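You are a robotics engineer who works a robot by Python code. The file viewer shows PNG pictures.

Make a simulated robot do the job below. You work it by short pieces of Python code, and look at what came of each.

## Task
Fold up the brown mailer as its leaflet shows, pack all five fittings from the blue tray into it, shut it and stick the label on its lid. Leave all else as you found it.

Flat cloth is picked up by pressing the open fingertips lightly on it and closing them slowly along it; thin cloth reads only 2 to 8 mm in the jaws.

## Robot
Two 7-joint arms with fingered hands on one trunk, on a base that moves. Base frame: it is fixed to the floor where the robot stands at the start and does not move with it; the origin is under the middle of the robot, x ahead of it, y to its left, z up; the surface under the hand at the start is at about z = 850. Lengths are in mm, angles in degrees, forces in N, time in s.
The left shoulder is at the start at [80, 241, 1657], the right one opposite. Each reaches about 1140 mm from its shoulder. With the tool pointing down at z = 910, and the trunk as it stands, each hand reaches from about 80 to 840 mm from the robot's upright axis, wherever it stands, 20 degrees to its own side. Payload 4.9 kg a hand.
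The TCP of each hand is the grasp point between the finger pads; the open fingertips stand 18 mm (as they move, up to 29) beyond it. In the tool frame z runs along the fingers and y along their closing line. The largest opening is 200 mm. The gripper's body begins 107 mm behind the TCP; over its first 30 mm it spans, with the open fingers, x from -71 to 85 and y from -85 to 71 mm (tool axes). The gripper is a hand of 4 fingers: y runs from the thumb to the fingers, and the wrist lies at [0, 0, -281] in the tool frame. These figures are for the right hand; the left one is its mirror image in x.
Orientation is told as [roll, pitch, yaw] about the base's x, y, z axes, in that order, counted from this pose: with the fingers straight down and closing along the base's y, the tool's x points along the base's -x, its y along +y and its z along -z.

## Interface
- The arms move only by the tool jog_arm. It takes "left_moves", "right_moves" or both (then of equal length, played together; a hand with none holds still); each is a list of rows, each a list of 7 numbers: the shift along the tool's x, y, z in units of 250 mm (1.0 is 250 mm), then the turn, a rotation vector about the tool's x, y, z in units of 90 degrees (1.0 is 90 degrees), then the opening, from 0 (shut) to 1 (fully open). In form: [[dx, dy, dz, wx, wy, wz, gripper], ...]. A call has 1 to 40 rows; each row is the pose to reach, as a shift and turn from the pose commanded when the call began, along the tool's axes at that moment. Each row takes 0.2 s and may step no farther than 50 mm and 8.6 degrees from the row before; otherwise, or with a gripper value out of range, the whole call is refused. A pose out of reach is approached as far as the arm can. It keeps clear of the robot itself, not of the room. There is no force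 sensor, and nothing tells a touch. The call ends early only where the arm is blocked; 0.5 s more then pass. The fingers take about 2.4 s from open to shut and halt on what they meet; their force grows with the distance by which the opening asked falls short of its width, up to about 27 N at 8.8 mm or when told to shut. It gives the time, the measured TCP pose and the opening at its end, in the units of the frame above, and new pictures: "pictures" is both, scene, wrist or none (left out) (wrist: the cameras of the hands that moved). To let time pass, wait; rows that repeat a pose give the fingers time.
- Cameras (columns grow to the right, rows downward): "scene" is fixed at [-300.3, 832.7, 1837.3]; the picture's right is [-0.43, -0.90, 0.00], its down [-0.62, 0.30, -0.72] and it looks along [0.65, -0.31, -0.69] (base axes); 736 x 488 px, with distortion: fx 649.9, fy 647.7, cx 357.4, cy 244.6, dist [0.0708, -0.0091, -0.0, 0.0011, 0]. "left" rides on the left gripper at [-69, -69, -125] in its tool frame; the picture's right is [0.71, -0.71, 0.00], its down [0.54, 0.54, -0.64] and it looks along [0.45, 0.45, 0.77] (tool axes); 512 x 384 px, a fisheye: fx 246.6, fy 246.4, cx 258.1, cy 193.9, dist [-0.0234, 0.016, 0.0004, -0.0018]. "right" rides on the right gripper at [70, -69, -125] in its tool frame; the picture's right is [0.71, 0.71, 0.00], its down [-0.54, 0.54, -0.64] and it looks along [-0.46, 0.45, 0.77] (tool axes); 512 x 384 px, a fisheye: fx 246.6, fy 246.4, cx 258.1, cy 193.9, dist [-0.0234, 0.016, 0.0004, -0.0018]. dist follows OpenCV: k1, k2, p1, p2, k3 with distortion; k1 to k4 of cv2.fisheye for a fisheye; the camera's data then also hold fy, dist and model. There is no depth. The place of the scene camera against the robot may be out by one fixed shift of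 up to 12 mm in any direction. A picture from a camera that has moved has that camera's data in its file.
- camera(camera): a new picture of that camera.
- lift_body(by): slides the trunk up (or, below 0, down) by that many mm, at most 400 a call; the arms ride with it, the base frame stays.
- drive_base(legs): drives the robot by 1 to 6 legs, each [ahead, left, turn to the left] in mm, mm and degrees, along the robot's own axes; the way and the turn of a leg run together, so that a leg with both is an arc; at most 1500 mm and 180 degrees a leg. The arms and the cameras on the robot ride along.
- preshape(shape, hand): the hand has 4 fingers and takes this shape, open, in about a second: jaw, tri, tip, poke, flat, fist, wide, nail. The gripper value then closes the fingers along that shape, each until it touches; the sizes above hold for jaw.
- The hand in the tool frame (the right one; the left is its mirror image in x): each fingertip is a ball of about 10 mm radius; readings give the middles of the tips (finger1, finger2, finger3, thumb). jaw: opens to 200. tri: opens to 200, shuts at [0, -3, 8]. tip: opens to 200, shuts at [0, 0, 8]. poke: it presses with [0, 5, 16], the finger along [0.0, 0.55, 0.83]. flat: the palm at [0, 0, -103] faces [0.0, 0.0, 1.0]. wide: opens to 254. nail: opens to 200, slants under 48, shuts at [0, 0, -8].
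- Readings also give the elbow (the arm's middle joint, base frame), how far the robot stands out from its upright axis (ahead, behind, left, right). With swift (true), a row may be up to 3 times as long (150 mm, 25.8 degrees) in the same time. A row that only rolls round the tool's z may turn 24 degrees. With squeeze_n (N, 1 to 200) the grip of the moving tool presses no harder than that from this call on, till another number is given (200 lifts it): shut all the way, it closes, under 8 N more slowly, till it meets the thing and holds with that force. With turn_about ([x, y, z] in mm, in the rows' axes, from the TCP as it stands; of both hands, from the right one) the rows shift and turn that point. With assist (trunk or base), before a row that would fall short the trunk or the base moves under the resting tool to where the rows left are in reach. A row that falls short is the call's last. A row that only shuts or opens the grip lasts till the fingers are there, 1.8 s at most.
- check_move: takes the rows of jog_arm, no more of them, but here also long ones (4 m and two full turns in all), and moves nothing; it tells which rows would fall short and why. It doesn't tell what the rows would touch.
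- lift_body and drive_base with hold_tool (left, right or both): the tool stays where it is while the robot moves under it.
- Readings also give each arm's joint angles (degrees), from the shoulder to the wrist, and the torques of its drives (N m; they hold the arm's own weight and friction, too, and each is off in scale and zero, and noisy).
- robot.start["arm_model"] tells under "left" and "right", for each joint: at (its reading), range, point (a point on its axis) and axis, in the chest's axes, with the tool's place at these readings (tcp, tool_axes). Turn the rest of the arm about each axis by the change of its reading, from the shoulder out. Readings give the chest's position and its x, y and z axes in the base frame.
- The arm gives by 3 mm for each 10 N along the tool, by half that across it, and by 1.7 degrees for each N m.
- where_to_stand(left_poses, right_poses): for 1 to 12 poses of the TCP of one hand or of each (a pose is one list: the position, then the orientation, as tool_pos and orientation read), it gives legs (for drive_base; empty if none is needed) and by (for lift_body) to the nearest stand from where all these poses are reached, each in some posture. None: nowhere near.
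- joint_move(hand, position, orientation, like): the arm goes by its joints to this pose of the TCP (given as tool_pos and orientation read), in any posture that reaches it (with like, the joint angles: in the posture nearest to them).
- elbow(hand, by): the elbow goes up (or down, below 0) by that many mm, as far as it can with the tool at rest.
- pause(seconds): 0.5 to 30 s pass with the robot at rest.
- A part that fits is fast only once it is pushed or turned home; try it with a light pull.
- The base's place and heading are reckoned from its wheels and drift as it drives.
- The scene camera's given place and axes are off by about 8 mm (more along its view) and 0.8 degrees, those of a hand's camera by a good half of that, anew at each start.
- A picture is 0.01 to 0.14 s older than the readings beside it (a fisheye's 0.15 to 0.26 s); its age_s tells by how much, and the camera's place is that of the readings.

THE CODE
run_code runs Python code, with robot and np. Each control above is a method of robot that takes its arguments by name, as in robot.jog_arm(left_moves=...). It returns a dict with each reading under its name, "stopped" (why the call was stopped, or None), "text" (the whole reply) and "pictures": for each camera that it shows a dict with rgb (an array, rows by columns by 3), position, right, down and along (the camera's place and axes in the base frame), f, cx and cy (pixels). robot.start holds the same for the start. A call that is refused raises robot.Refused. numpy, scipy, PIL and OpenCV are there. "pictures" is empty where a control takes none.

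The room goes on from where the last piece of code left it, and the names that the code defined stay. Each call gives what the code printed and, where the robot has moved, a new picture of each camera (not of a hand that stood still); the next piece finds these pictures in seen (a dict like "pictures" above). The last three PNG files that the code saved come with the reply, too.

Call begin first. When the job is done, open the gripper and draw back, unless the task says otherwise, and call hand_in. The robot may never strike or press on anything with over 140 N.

Request:
begin()

```text
The code runs in /workdir/runs/start0.
clock: 0.0
left_tool_pos: [614.7, 284.9, 1076.8]
left_orientation: [0.1, 0.1, 0.0]
left_gripper_width: 199.9
left_shape: jaw
left_fingertips: [[-109.8, 0.0, 8.3], [0.1, 109.5, 8.4], [110.5, 0.0, 8.6], [-0.3, -109.7, 7.8]]
left_joint angles: [0.0, 12.6, 5.5, 101.5, -1.3, -113.9, 84.1]
left_joint torques: [-0.98, 16.39, 0.89, 16.95, 0.27, 0.03, 0.21]
left_elbow: [222.4, 243.2, 1229.4]
right_tool_pos: [724.7, -226.7, 1056.2]
right_orientation: [0.0, 0.2, 0.1]
right_gripper_width: 200.0
right_shape: jaw
right_fingertips: [[108.5, -0.1, 7.8], [0.0, 110.0, 7.9], [-108.5, -0.4, 7.9], [-0.5, -110.6, 8.1]]
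right_joint angles: [14.3, 27.0, -23.0, 79.6, 10.5, -104.3, -80.8]
right_joint torques: [-0.88, 29.59, -0.34, 8.43, -0.51, 0.14, 0.15]
right_elbow: [311.8, -284.5, 1276.3]
trunk travel left (down, up): [-675.0, 165.0]
robot x, y, heading: [-1.6, 0.6, -0.1]
stands out: [845.0, 300.0, 405.0, 351.0]
chest position: [7.7, 0.7, 1656.6]
chest axes: [[1.0, 0.0, -0.0042], [0.0, 1.0, 0.0], [0.0042, 0.0, 1.0]]
at 0 s; pictures: scene, right, left
```

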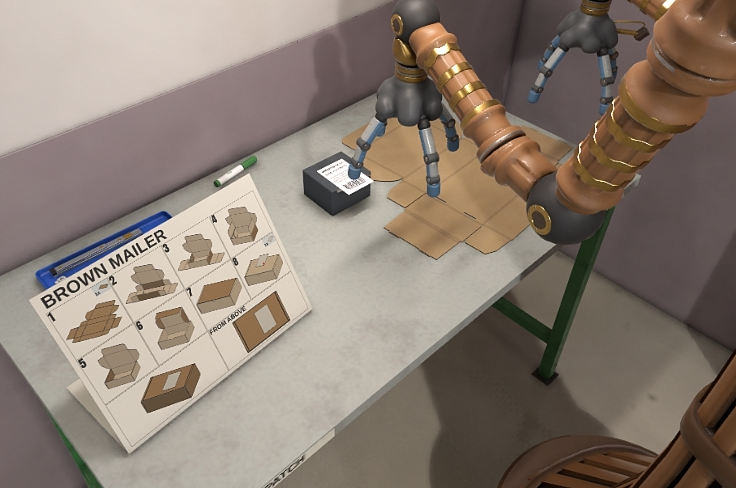

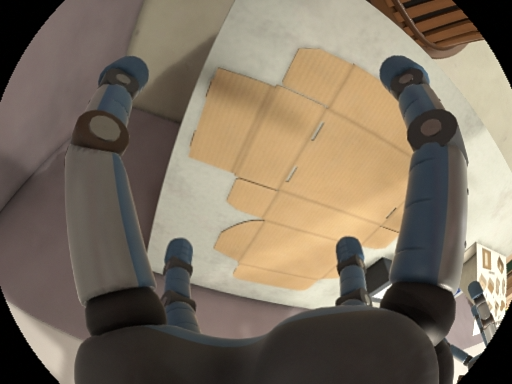

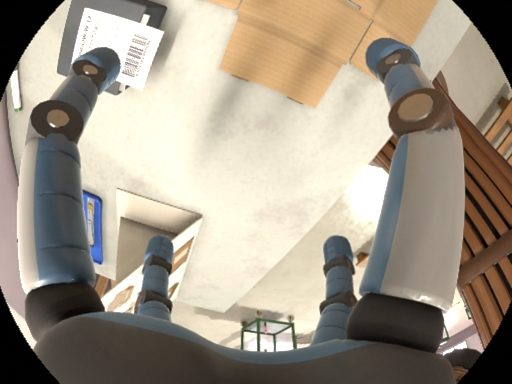

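```python
import cv2, json, os
from PIL import Image
s=robot.start
print(s.keys())
print(s['text'])
print(s['arm_model'])
for k,p in s['pictures'].items():
    print(k,{a:(b if a!='rgb' else b.shape) for a,b in p.items()})
def save(img,name,scale=1,box=None):
    if box is not None:
        img=img[box[1]:box[3],box[0]:box[2]]
    img=cv2.resize(np.ascontiguousarray(img),None,fx=scale,fy=scale,interpolation=cv2.INTER_CUBIC)
    Image.fromarray(img).save(name)
save(s['pictures']['scene']['rgb'],'a.png',4,(20,160,330,460))
save(s['pictures']['right']['rgb'],'b.png',3,(130,20,450,320))
print(os.getcwd())
```

```text
dict_keys(['stopped', 'text', 'clock', 'left_tool_pos', 'left_orientation', 'left_gripper_width', 'left_shape', 'left_fingertips', 'left_joint angles', 'left_joint torques', 'left_elbow', 'right_tool_pos', 'right_orientation', 'right_gripper_width', 'right_shape', 'right_fingertips', 'right_joint angles', 'right_joint torques', 'right_elbow', 'trunk travel left (down, up)', 'robot x, y, heading', 'stands out', 'chest position', 'chest axes', 'pictures', 'arm_model'])
clock: 0.0
left_tool_pos: [614.7, 284.9, 1076.8]
left_orientation: [0.1, 0.1, 0.0]
left_gripper_width: 199.9
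left_shape: jaw
left_fingertips: [[-109.8, 0.0, 8.3], [0.1, 109.5, 8.4], [110.5, 0.0, 8.6], [-0.3, -109.7, 7.8]]
left_joint angles: [0.0, 12.6, 5.5, 101.5, -1.3, -113.9, 84.1]
left_joint torques: [-0.98, 16.39, 0.89, 16.95, 0.27, 0.03, 0.21]
left_elbow: [222.4, 243.2, 1229.4]
right_tool_pos: [724.7, -226.7, 1056.2]
right_orientation: [0.0, 0.2, 0.1]
right_gripper_width: 200.0
right_shape: jaw
right_fingertips: [[108.5, -0.1, 7.8], [0.0, 110.0, 7.9], [-108.5, -0.4, 7.9], [-0.5, -110.6, 8.1]]
right_joint angles: [14.3, 27.0, -23.0, 79.6, 10.5, -104.3, -80.8]
right_joint torques: [-0.88, 29.59, -0.34, 8.43, -0.51, 0.14, 0.15]
right_elbow: [311.8, -284.5, 1276.3]
trunk travel left (down, up): [-675.0, 165.0]
robot x, y, heading: [-1.6, 0.6, -0.1]
stands out: [845.0, 300.0, 405.0, 351.0]
chest position: [7.7, 0.7, 1656.6]
chest axes: [[1.0, 0.0, -0.0042], [0.0, 1.0, 0.0], [0.0042, 0.0, 1.0]]
{'left': {'at': [0.03, 12.64, 5.49, 101.53, -1.29, -113.92, 84.08], 'range': [[-107.0, 107.0], [-66.0, 124.0], [-147.0, 147.0], [2.0, 147.0], [-164.0, 164.0], [-115.0, 115.0], [-172.0, 172.0]], 'point': [[72.6, 241.0, 110.8], [73.0, 241.0, 0.5], [102.9, 241.0, -130.3], [212.9, 245.0, -426.3], [349.7, 258.2, -409.6], [604.0, 284.7, -293.9], [604.6, 284.7, -363.9]], 'axis': [[-0.0042, 0.0, 1.0], [0.0005, -1.0, 0.0], [-0.2229, -0.0001, 0.9748], [0.0938, -0.9954, 0.0213], [-0.9062, -0.0942, -0.4122], [0.1031, -0.9947, 0.0007], [-0.0074, 0.0, 1.0]], 'slides': [False, False, False, False, False, False, False], 'tcp': [606.1, 284.7, -574.6], 'tool_axes': [[-1.0, 0.0, -0.0074], [0.0, 1.0, 0.0], [0.0074, 0.0, -1.0]]}, 'right': {'at': [14.27, 26.96, -23.04, 79.65, 10.52, -104.32, -80.83], 'range': [[-107.0, 107.0], [-66.0, 124.0], [-147.0, 147.0], [2.0, 147.0], [-164.0, 164.0], [-115.0, 115.0], [-172.0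, 172.0]], 'point': [[72.6, -240.9, 110.8], [73.0, -240.9, 0.5], [132.5, -255.9, -118.9], [308.0, -283.6, -379.9], [445.6, -269.1, -385.6], [713.6, -225.9, -314.2], [714.1, -225.9, -384.2]], 'axis': [[0.0042, 0.0, -1.0], [-0.2465, -0.9691, -0.001], [0.4432, -0.1118, -0.8894], [0.1104, -0.9778, 0.1779], [0.9548, 0.154, 0.2543], [0.1589, -0.9873, 0.0014], [0.0074, -0.0002, -1.0]], 'slides': [False, False, False, False, False, False, False], 'tcp': [715.7, -225.9, -594.9], 'tool_axes': [[-1.0, 0.0004, -0.0074], [0.0004, 1.0, -0.0002], [0.0074, -0.0002, -1.0]]}}
scene {'position': array([-300.3,  832.7, 1837.3]), 'right': array([-0.4323, -0.9017,  0.    ]), 'down': array([-0.6224,  0.2984, -0.7236]), 'along': array([ 0.6525, -0.3128, -0.6902]), 'f': 649.9, 'cx': 357.4, 'cy': 244.6, 'fy': 647.7, 'dist': array([ 0.0708, -0.0091, -0.    ,  0.0011,  0.    ]), 'model': 'radial', 'age_s': 0.115, 'rgb': (488, 736, 3)}
right {'position': array([ 655.2, -296.5, 1181. ]), 'right': array([-7.073e-01,  7.069e-01, -7.000e-04]), 'down': array([0.5412, 0.5423, 0.6427]), 'along': array([ 0.4547,  0.4542, -0.7661]), 'f': 246.6, 'cx': 258.1, 'cy': 193.9, 'fy': 246.4, 'dist': array([-0.0234,  0.016 ,  0.0004, -0.0018]), 'model': 'fisheye', 'age_s': 0.202, 'rgb': (384, 512, 3)}
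left {'position': array([ 684.3,  214.5, 1202.5]), 'right': array([-0.7061, -0.7081,  0.0011]), 'down': array([-0.5415,  0.541 ,  0.6435]), 'along': array([-0.4563,  0.4538, -0.7654]), 'f': 246.6, 'cx': 258.1, 'cy': 193.9, 'fy': 246.4, 'dist': array([-0.0234,  0.016 ,  0.0004, -0.0018]), 'model': 'fisheye', 'age_s': 0.227, 'rgb': (384, 512, 3)}
/workdir/runs/start0
at 0 s; pictures: a.png, b.png
```

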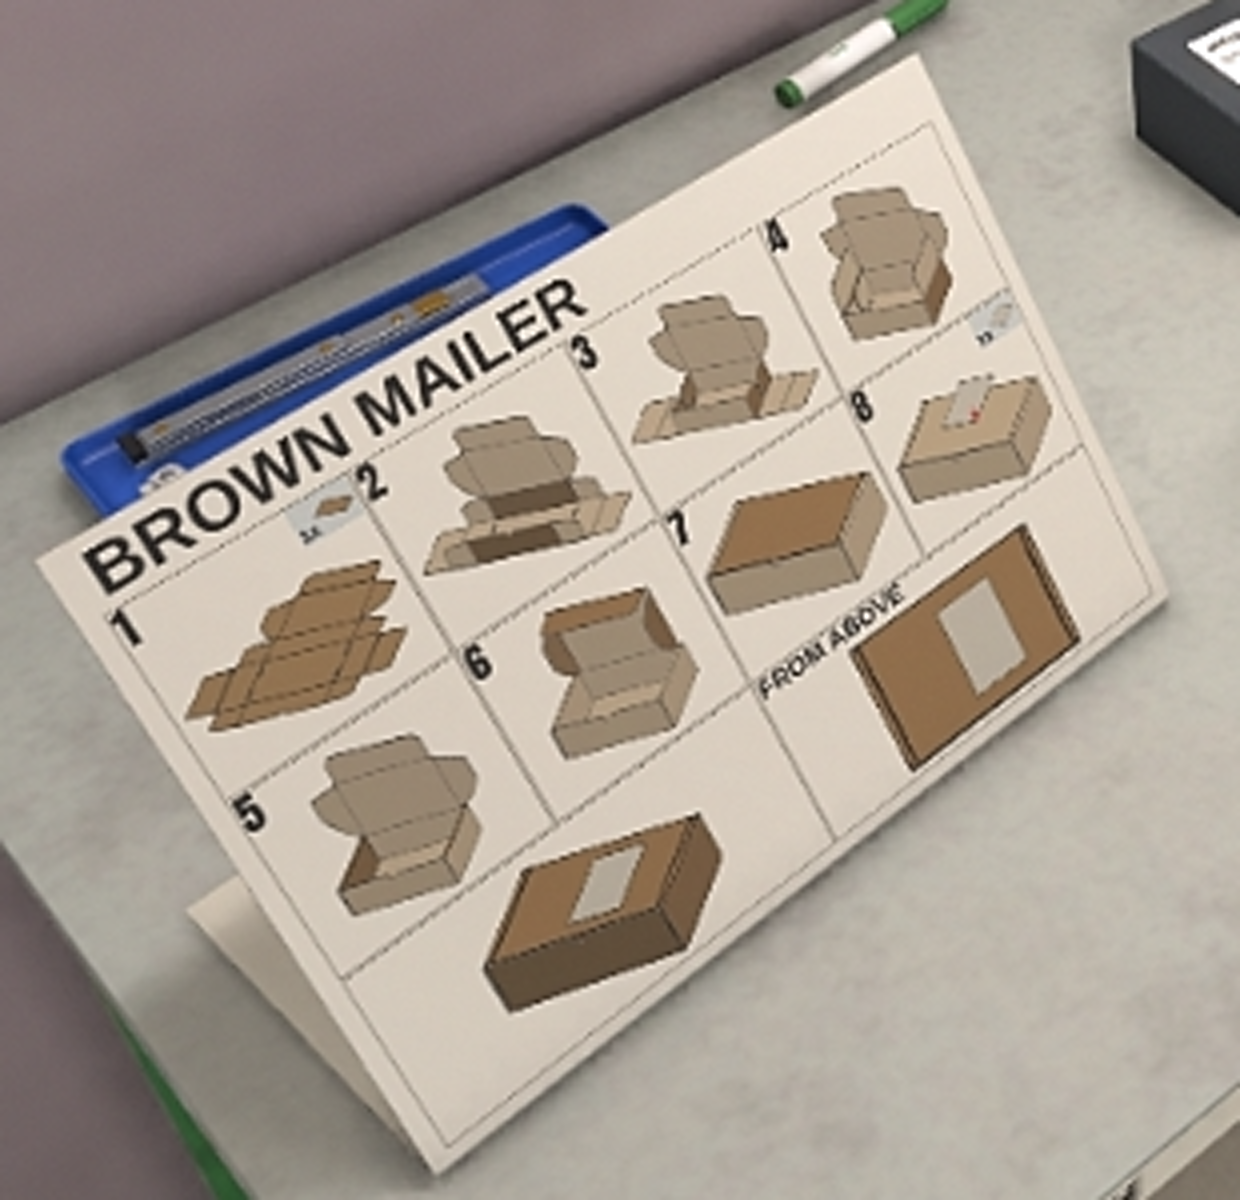

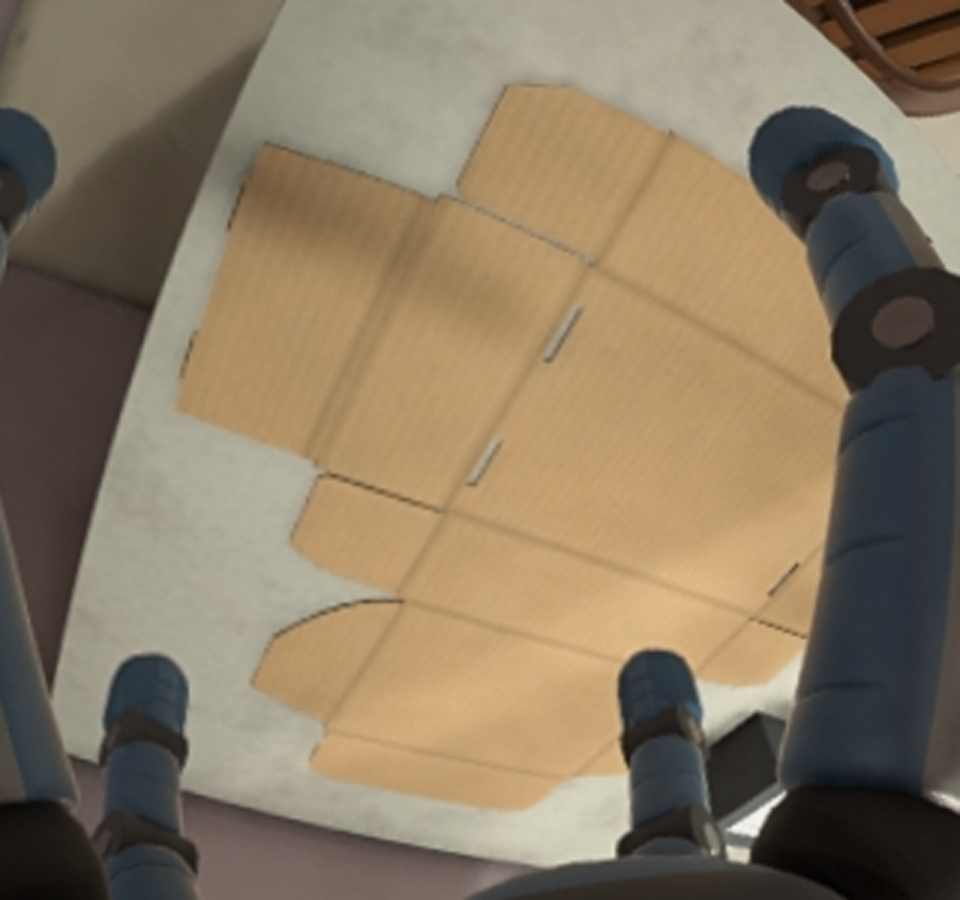

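```python
from scipy.spatial.transform import Rotation as Rot, Slerp
R0=np.diag([-1.,1,-1])
def o2R(o): return Rot.from_euler('xyz',o,degrees=True).as_matrix()@R0
def R2o(R): return Rot.from_matrix(R@R0).as_euler('xyz',degrees=True)
def proj(p,P):
    P=np.asarray(P,float); d=P-p['position']
    x=d@p['right'];y=d@p['down'];z=d@p['along']
    k=p['dist']
    if p['model']=='fisheye':
        r=np.hypot(x,y)+1e-9; th=np.arctan2(r,z)
        td=th*(1+k[0]*th**2+k[1]*th**4+k[2]*th**6+k[3]*th**8)
        u=p['f']*td*x/r+p['cx']; v=p['fy']*td*y/r+p['cy']
        u=np.where(th>1.5,-1e4,u)
    else:
        a=x/z;b=y/z;r2=a*a+b*b
        g=1+k[0]*r2+k[1]*r2**2+k[4]*r2**3
        u=p['f']*(a*g+2*k[2]*a*b+k[3]*(r2+2*a*a))+p['cx']
        v=p['fy']*(b*g+k[2]*(r2+2*b*b)+2*k[3]*a*b)+p['cy']
        u=np.where((z<=0)|(r2>2),-1e4,u)
    return np.stack([u,v],-1)
def ray(p,uv):
    K=np.array([[p['f'],0,p['cx']],[0,p['fy'],p['cy']],[0,0,1]])
    if p['model']=='fisheye':
        a=(uv[0]-p['cx'])/p['f'];b=(uv[1]-p['cy'])/p['fy'];td=np.hypot(a,b)+1e-12;k=p['dist'];th=td
        for i in range(30): th=td/(1+k[0]*th**2+k[1]*th**4+k[2]*th**6+k[3]*th**8)
        v=np.array([np.sin(th)*a/td,np.sin(th)*b/td,np.cos(th)])
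    else:
        q=cv2.undistortPoints(np.array([[uv]],float),K,p['dist'])[0,0]; v=np.array([q[0],q[1],1])
    d=v[0]*p['right']+v[1]*p['down']+v[2]*p['along']
    return d/np.linalg.norm(d)
def onz(p,uv,z):
    d=ray(p,uv); return p['position']+d*(z-p['position'][2])/d[2]
def tri(obs):
    A=np.zeros((3,3));b=np.zeros(3)
    for p,uv in obs:
        d=ray(p,uv);M=np.eye(3)-np.outer(d,d);A+=M;b+=M@p['position']
    X=np.linalg.solve(A,b)
    return X,[np.round(proj(p,X)-uv,1) for p,uv in obs]
def ortho(p,xr,yr,z=851,res=1.0,grid=50,name=None):
    # picture: up=+x, left=+y
    xs=np.arange(xr[1],xr[0],-res);ys=np.arange(yr[1],yr[0],-res)
    X,Y=np.meshgrid(xs,ys,indexing='ij');P=np.stack([X,Y,np.full_like(X,z,dtype=float)],-1)
    uv=proj(p,P).astype(np.float32)
    im=cv2.remap(p['rgb'],uv[...,0],uv[...,1],cv2.INTER_CUBIC)
    if grid:
        ov=im.copy()
        for x in range(int(np.ceil(xr[0]/grid))*grid,int(xr[1]),grid):
            r=int(round((xr[1]-x)/res));cv2.line(ov,(0,r),(im.shape[1],r),(0,255,255),1)
        for y in range(int(np.ceil(yr[0]/grid))*grid,int(yr[1]),grid):
            c=int(round((yr[1]-y)/res));cv2.line(ov,(c,0),(c,im.shape[0]),(0,255,255),1)
        im=cv2.addWeighted(im,0.75,ov,0.25,0)
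        for x in range(int(np.ceil(xr[0]/grid))*grid,int(xr[1]),grid):
            r=int(round((xr[1]-x)/res));cv2.putText(im,str(x),(2,r-2),0,0.4,(255,0,0),1)
        for y in range(int(np.ceil(yr[0]/grid))*grid,int(yr[1]),grid):
            c=int(round((yr[1]-y)/res));cv2.putText(im,str(y),(c+2,12),0,0.4,(255,0,0),1)
    if name: Image.fromarray(im).save(name)
    return im
P0=s['pictures']
ortho(P0['scene'],(250,1200),(-500,1100),851,1.3,100,'a.png')
ortho(P0['right'],(350,1150),(-500,400),851,0.9,50,'b.png')
ortho(P0['left'],(250,1200),(-200,1100),851,1.2,100,'c.png');
```

```text
at 0 s; pictures: a.png, b.png, c.png
```

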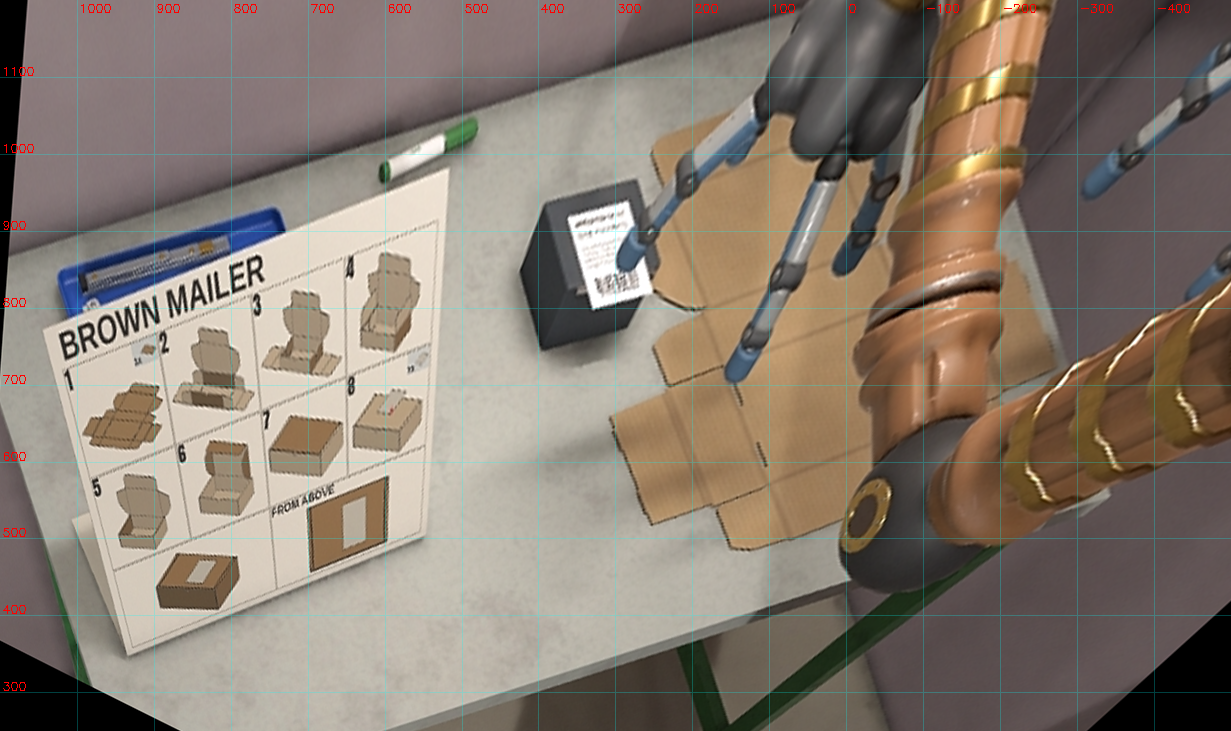

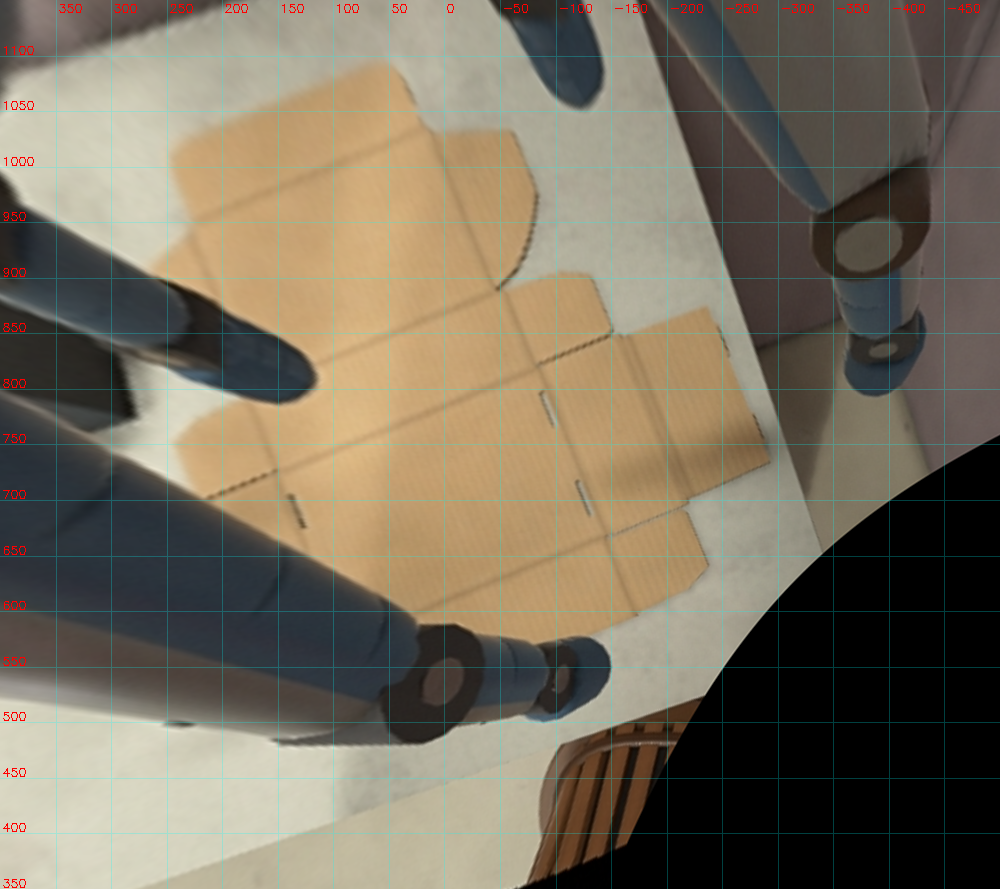

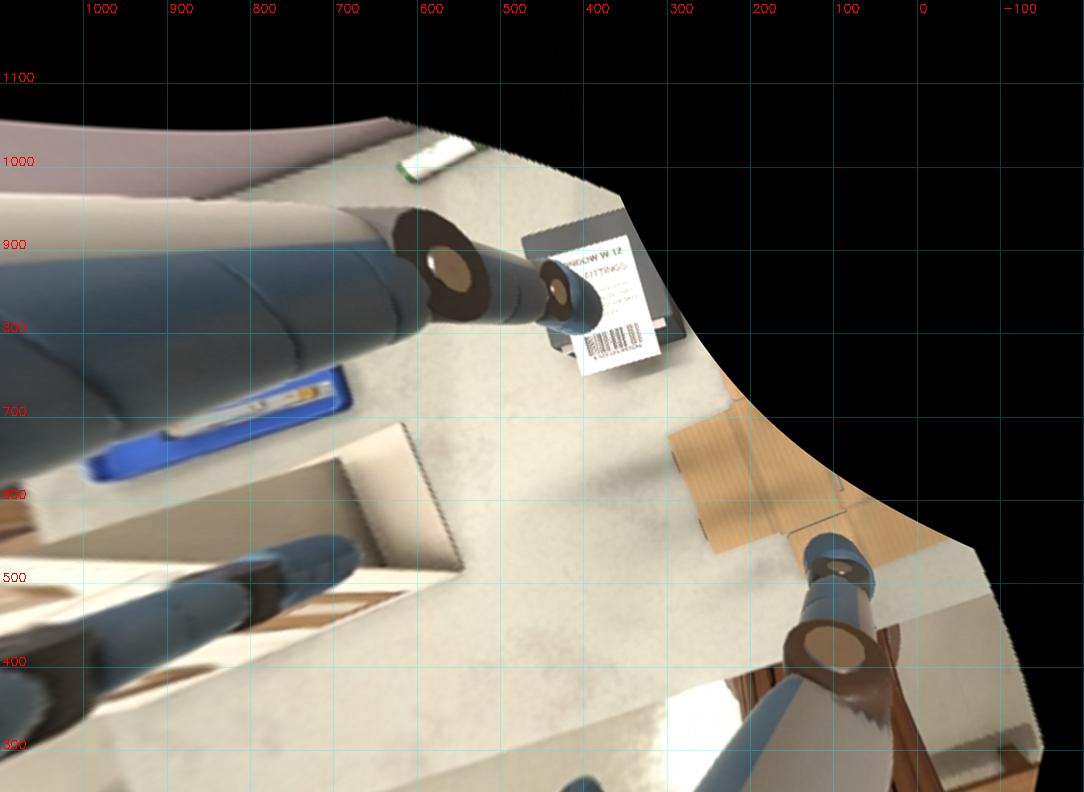

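```python
import time
ST={}
CMD={}
def upd(r):
    for k,v in r.items():
        if k not in('pictures','text'): ST[k]=v
    return r
def meas(h): return np.array(ST[h+'_tool_pos'],float),o2R(ST[h+'_orientation'])
def sync(h,g=None):
    p,R=meas(h)
    CMD[h]=[p,R,CMD[h][2] if g is None else g]
upd(robot.start)
sync('left',1.0);sync('right',1.0)
def Ry(yaw,pitch=0,roll=0): return o2R([roll,pitch,yaw])
def rot(ax,deg): 
    ax=np.array(ax,float);return Rot.from_rotvec(ax/np.linalg.norm(ax)*np.radians(deg)).as_matrix()
def ang(Ra,Rb): return np.degrees(Rot.from_matrix(Ra.T@Rb).magnitude())
def fill(h,wps):
    out=[];p,R,g=CMD[h]
    for w in wps:
        w=list(w)+[None]*(3-len(w))
        p=p if w[0] is None else np.array(w[0],float);R=R if w[1] is None else w[1];g=g if w[2] is None else w[2]
        out.append((p,R,g))
    return out
def interp(W,step,astep):
    hs=list(W);n=len(W[hs[0]]);rows={h:[] for h in hs};prev={h:tuple(CMD[h]) for h in hs}
    for i in range(n):
        k=1
        for h in hs:
            k=max(k,int(np.ceil(np.linalg.norm(W[h][i][0]-prev[h][0])/step-1e-6)),int(np.ceil(ang(prev[h][1],W[h][i][1])/astep-1e-6)))
        for h in hs:
            a=prev[h];b=W[h][i];rv=Rot.from_matrix(a[1].T@b[1]).as_rotvec()
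            for j in range(1,k+1):
                t=j/k;rows[h].append((a[0]+(b[0]-a[0])*t,a[1]@Rot.from_rotvec(rv*t).as_matrix(),a[2]+(b[2]-a[2])*t))
            prev[h]=b
    return rows
def torows(h,ps):
    p0,Rr,_=CMD[h]
    return [list(map(float,list(Rr.T@(p-p0)/250)+list(Rot.from_matrix(Rr.T@R).as_rotvec()/(np.pi/2))+[min(1,max(0,g))])) for p,R,g in ps]
def status(hs=('left','right')):
    for h in hs:
        p,R=meas(h)
        print(h,'pos',p,'ori',ST[h+'_orientation'],'w',ST[h+'_gripper_width'],'err',np.round(p-CMD[h][0],1),'aerr %.1f'%ang(R,CMD[h][1]),'J',ST[h+'_joint angles'])
def go(L=None,R=None,step=40,astep=8,quiet=False,**kw):
    W={}
    if L is not None: W['left']=fill('left',L)
    if R is not None: W['right']=fill('right',R)
    rows=interp(W,step,astep);hs=list(W);n=len(rows[hs[0]]);i=0;r=None
    while i<n:
        j=min(n,i+40)
        while j>i+1 and any(max(ang(CMD[h][1],q[1]) for q in rows[h][i:j])>150 for h in hs): j-=1
        r=upd(robot.jog_arm(**{h+'_moves':torows(h,rows[h][i:j]) for h in hs},**kw))
        if r['stopped']:
            print('STOPPED:',r['stopped'])
            for h in hs: sync(h,rows[h][j-1][2])
            break
        for h in hs: CMD[h]=list(rows[h][j-1])
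        i=j
    if not quiet: status(hs)
    return r
def chk(L=None,R=None):
    W={}
    if L is not None: W['left']=fill('left',L)
    if R is not None: W['right']=fill('right',R)
    r=robot.check_move(**{h+'_moves':torows(h,W[h]) for h in W})
    print(r['text']);return r
def cam(c):
    r=robot.camera(camera=c);return r['pictures'][c]
r=chk(L=[([450,450,1150],Ry(-50)),([300,620,1100],Ry(-113))])
print(r.keys())
```

```text
every row is in reach
left fingertips at the last pose, as now bent (base frame): [[256.0, 519.0, 1092.0], [401.0, 577.0, 1092.0], [342.0, 721.0, 1092.0], [198.0, 663.0, 1092.0]]
dict_keys(['stopped', 'text', 'every row is in reach', 'left fingertips at the last pose, as now bent (base frame)', 'pictures'])
at 0 s; pictures: scene
```

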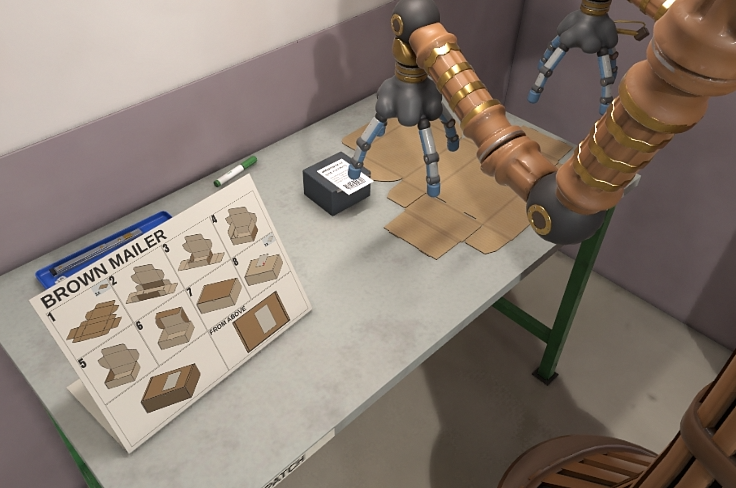

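```python
r=go(L=[([450,450,1130],Ry(-50)),([300,620,1060],Ry(-113))])
```

```text
left pos [ 298.3  619.6 1059.2] ori [0.0, -0.1, -112.9] w 199.9 err [-1.7 -0.4 -0.8] aerr 0.1 J [-18.9, 28.4, 100.6, 114.4, -29.0, -106.6, -114.9]
at 6 s; pictures: scene, left
```

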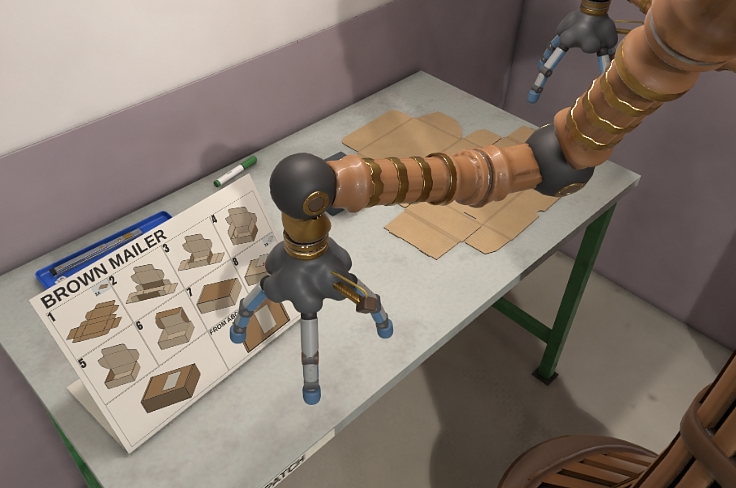

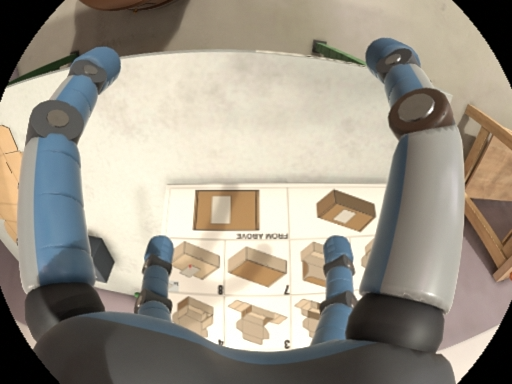

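```python
Rt=rot([-0.375,0.927,0],-40)@Ry(-113)
print(Rt[:,2])
chk(L=[([330,680,1060],Rt)])
r=go(L=[([330,680,1060],Rt)])
p=cam('left')
def plane_view(p,o,ex,ey,w,h,res,name):
    U,V=np.meshgrid(np.arange(0,w,res),np.arange(h,0,-res))
    P=np.array(o)+U[...,None]*np.array(ex)+V[...,None]*np.array(ey)
    uv=proj(p,P).astype(np.float32)
    im=cv2.remap(p['rgb'],uv[...,0],uv[...,1],cv2.INTER_CUBIC);Image.fromarray(im).save(name)
save(p['rgb'][::-1,::-1],'a.png',3,(90,60,420,384))
```

```text
[ 0.59587782  0.2410509  -0.76604444]
every row is in reach
left fingertips at the last pose, as now bent (base frame): [[308.0, 587.0, 1004.0], [418.0, 632.0, 1104.0], [360.0, 776.0, 1104.0], [250.0, 731.0, 1003.0]]
left pos [ 328.3  682.8 1059.5] ori [30.9, 26.9, -105.2] w 199.9 err [-1.7  2.8 -0.5] aerr 0.3 J [-13.2, 32.0, 119.2, 114.0, 12.8, -95.8, -131.7]
at 8 s; pictures: scene, left, a.png
```

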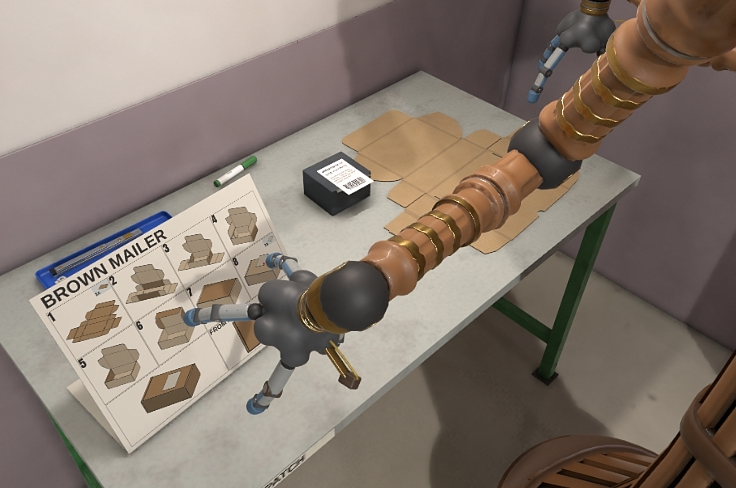

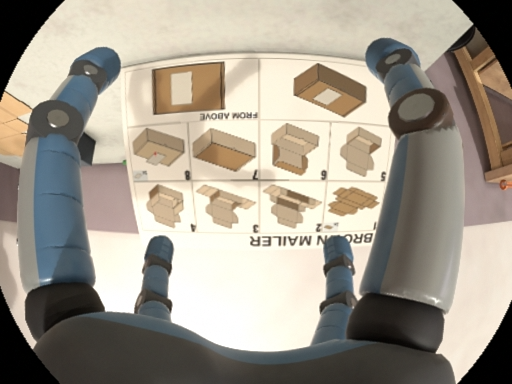

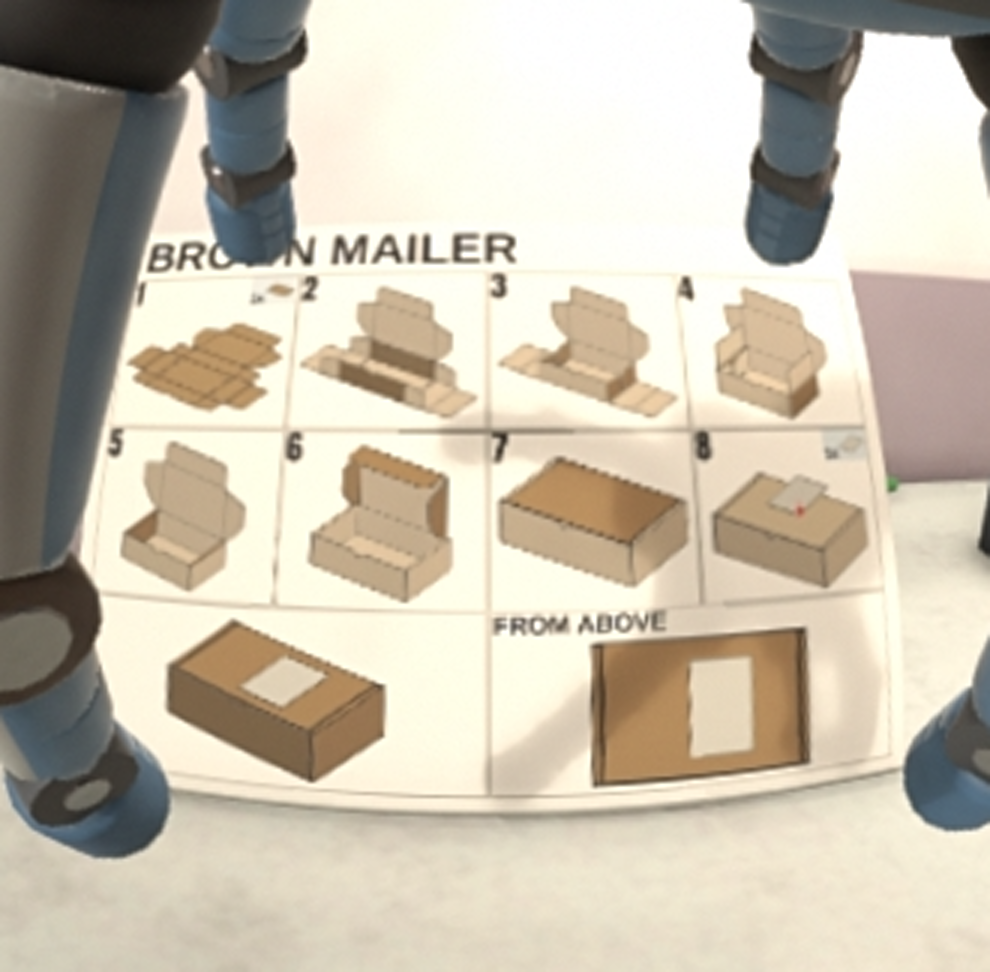

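```python
sc=seen['scene']
print(tri([(sc,np.array([249.5,173.8])),(p,np.array([139.3,251.3]))]))
print(onz(sc,(312,311),850),onz(sc,(129,453),850),onz(sc,(67,388),850))
print('table',[onz(sc,q,850).round() for q in [(421,71),(640,175),(333,429),(0,273),(98,487)]])
r=go(L=[([300,600,1100],Ry(-113)),([450,430,1150],Ry(-60))])
chk(L=[([650,480,1150],Ry(-50)),([680,540,1200],Ry(-55))])
```

```text
(array([ 626.40800101,  592.30222939, 1123.07859135]), [array([ 5.8, -2.1]), array([ 6. , -0.8])])
[499.20468002 549.43084607 850.        ] [349.11662668 934.08881719 850.        ] [ 523.04564503 1006.4394988   850.        ]
table [array([1241., -120.,  850.]), array([ 558., -343.,  850.]), array([243., 618., 850.]), array([ 876., 1089.,  850.]), array([312., 988., 850.])]
left pos [ 450.2  428.3 1152.1] ori [-0.1, -0.2, -60.0] w 199.9 err [ 0.2 -1.7  2.1] aerr 0.2 J [-40.7, 62.2, 108.5, 126.1, -56.9, -93.1, -59.3]
every row is in reach
left fingertips at the last pose, as now bent (base frame): [[742.0, 450.0, 1193.0], [769.0, 603.0, 1193.0], [616.0, 630.0, 1192.0], [589.0, 477.0, 1193.0]]
at 11 s; pictures: scene, left
```

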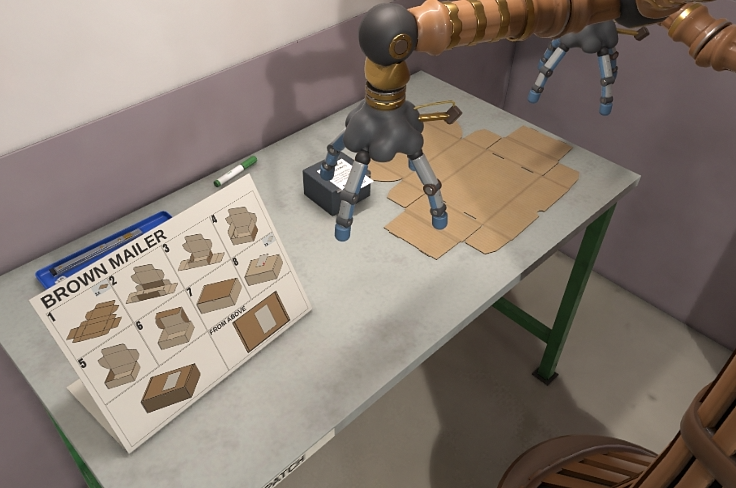

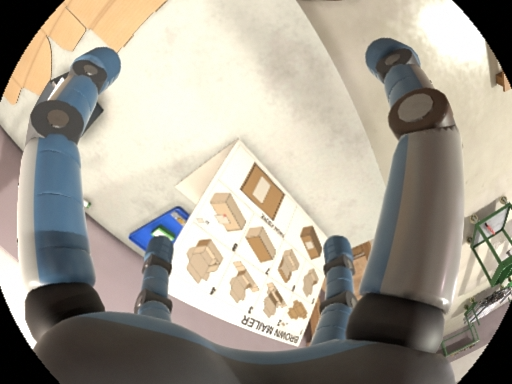

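```python
Rt=rot([-0.9,0.3,0],-25)@Ry(-62)
print(Rt[:,2])
chk(L=[([650,480,1200],Ry(-60)),([760,680,1220],Rt)])
```

```text
[ 0.13364363  0.40093089 -0.90630779]
every row is in reach
left fingertips at the last pose, as now bent (base frame): [[814.0, 593.0, 1181.0], [855.0, 728.0, 1247.0], [706.0, 774.0, 1245.0], [665.0, 639.0, 1179.0]]
at 11 s; pictures: scene
```

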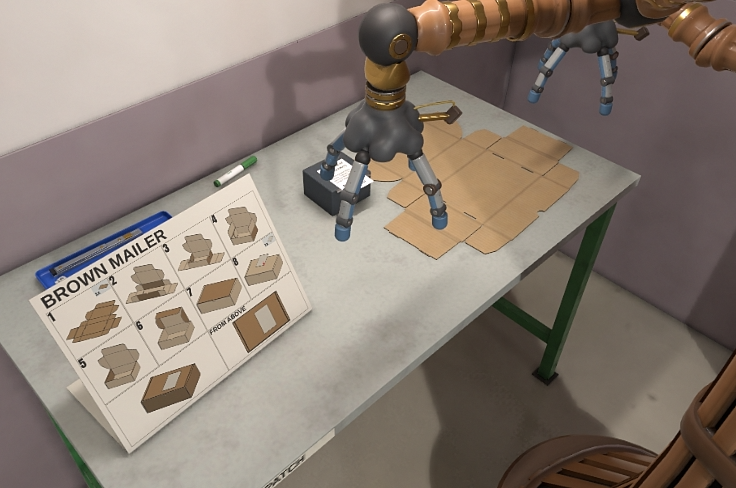

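```python
r=go(L=[([650,480,1200],Ry(-60)),([760,680,1220],Rt)])
p=cam('left');PT1=p
ortho(p,(600,1000),(600,1100),860,0.5,50,'a.png');
```

```text
left pos [ 759.1  679.5 1220.2] ori [18.7, 16.6, -59.2] w 199.9 err [-0.9 -0.5  0.2] aerr 0.3 J [-9.3, 65.6, 80.1, 75.1, -67.2, -67.9, -34.4]
at 15 s; pictures: scene, left, a.png
```

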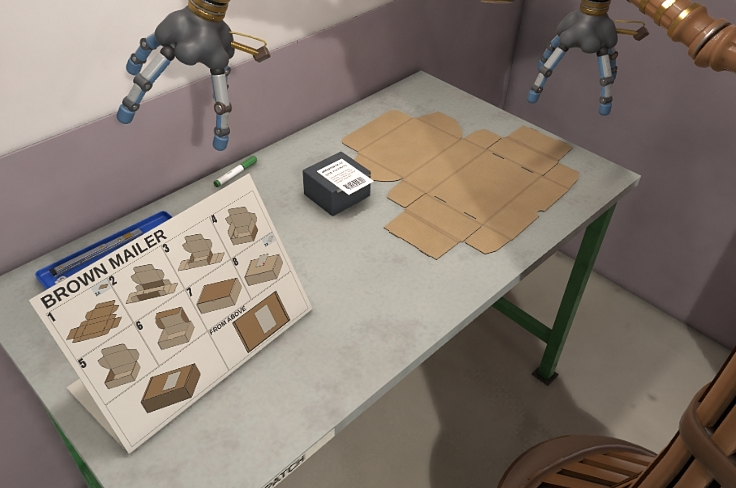

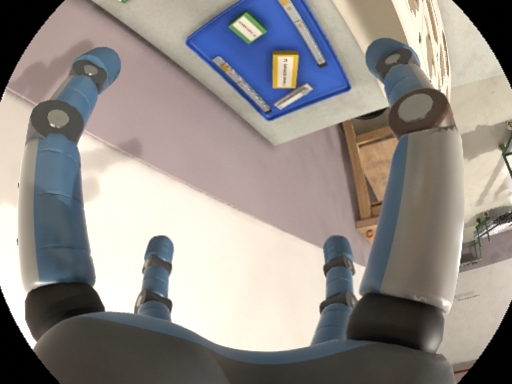

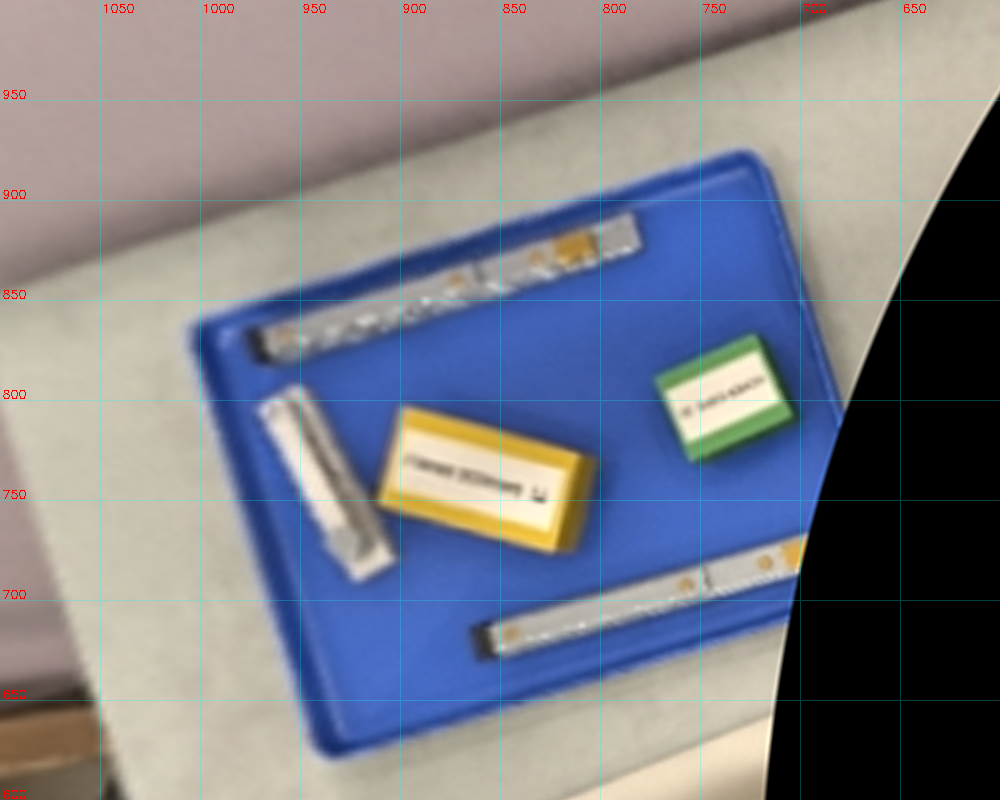

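```python
r=go(L=[([650,480,1220],Ry(-60)),([480,380,1150],Ry(-20))])
r=upd(robot.joint_move(hand='left',position=[450,420,1100],orientation=[0,0,0],like=[30,10,0,100,0,-105,110]));print(r['text']);sync('left')
ims=[];ims2=[]
for shp in ['nail','poke','flat','tip','tri','fist']:
    r=upd(robot.preshape(shape=shp,hand='left'));print(shp,r['left_fingertips'],r['left_gripper_width'])
    a=cam('scene');b=cam('left')
    c=proj(a,meas('left')[0]+[0,0,70]).astype(int)
    ims.append(cv2.resize(a['rgb'][c[1]-90:c[1]+90,c[0]-100:c[0]+100],None,fx=2.5,fy=2.5,interpolation=cv2.INTER_CUBIC));ims2.append(b['rgb'])
Image.fromarray(np.vstack([np.hstack(ims[:3]),np.hstack(ims[3:])])).save('a.png')
Image.fromarray(np.vstack([np.hstack(ims2[:3]),np.hstack(ims2[3:])])).save('b.png')
```

```text
left pos [ 481.8  378.8 1151.6] ori [0.3, -0.2, -20.1] w 199.9 err [ 1.8 -1.2  1.6] aerr 0.4 J [-45.2, 69.8, 111.0, 124.8, -61.2, -85.2, -14.5]
clock: 20.2
left_tool_pos: [450.6, 419.8, 1101.1]
left_orientation: [0.1, 0.3, 0.0]
left_gripper_width: 199.9
left_shape: jaw
left_fingertips: [[-109.8, 0.0, 8.3], [0.1, 109.5, 8.4], [110.5, 0.0, 8.6], [-0.3, -109.7, 7.8]]
left_joint angles: [-49.4, 46.0, 107.8, 121.9, -44.1, -100.4, 14.6]
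left_joint torques: [-2.1, 12.02, -8.73, 12.76, 0.35, 0.01, 0.17]
left_elbow: [312.9, 34.0, 1338.6]
right_tool_pos: [724.8, -226.8, 1056.2]
right_orientation: [0.0, 0.2, 0.1]
right_gripper_width: 200.0
right_shape: jaw
right_fingertips: [[108.5, -0.1, 7.8], [0.0, 110.0, 7.9], [-108.5, -0.4, 7.9], [-0.5, -110.6, 8.1]]
right_joint angles: [14.2, 27.0, -23.0, 79.5, 10.6, -104.3, -80.8]
right_joint torques: [-0.98, 30.24, -0.33, 9.04, -0.48, 0.0, 0.18]
right_elbow: [313.5, -283.3, 1274.2]
trunk travel left (down, up): [-675.0, 165.0]
robot x, y, heading: [-1.6, 0.6, -0.1]
stands out: [845.0, 300.0, 541.0, 351.0]
chest position: [6.2, -0.6, 1657.2]
chest axes: [[1.0, 0.0, -0.0042], [0.0, 1.0, 0.0003], [0.0042, -0.0003, 1.0]]
nail [[-143.4, 0.2, -10.2], [0.1, 109.5, 8.4], [141.5, -0.2, -10.2], [-0.3, -109.7, 7.8]] 199.9
poke [[-31.9, -0.4, -37.4], [0.4, 32.2, -34.7], [31.8, 0.3, -33.2], [-0.5, 3.3, 6.4]] 0.0
flat [[-32.7, 5.6, 18.5], [0.9, 34.6, 17.4], [31.9, 4.3, 18.1], [0.5, 27.0, -9.2]] 195.3
tip [[-142.4, -0.3, -8.7], [0.0, 108.6, 9.1], [144.1, 0.5, -10.4], [-0.2, -104.5, 10.9]] 199.3
tri [[-110.0, 0.0, 6.8], [-0.8, 109.5, 7.8], [111.2, 0.1, 8.3], [-0.1, -109.5, 8.1]] 200.2
fist [[-7.6, -8.0, -7.4], [1.4, 1.8, -6.1], [4.3, -12.1, -7.3], [0.7, 2.7, -22.7]] 0.2
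at 27 s; pictures: scene, left, a.png, b.png
```

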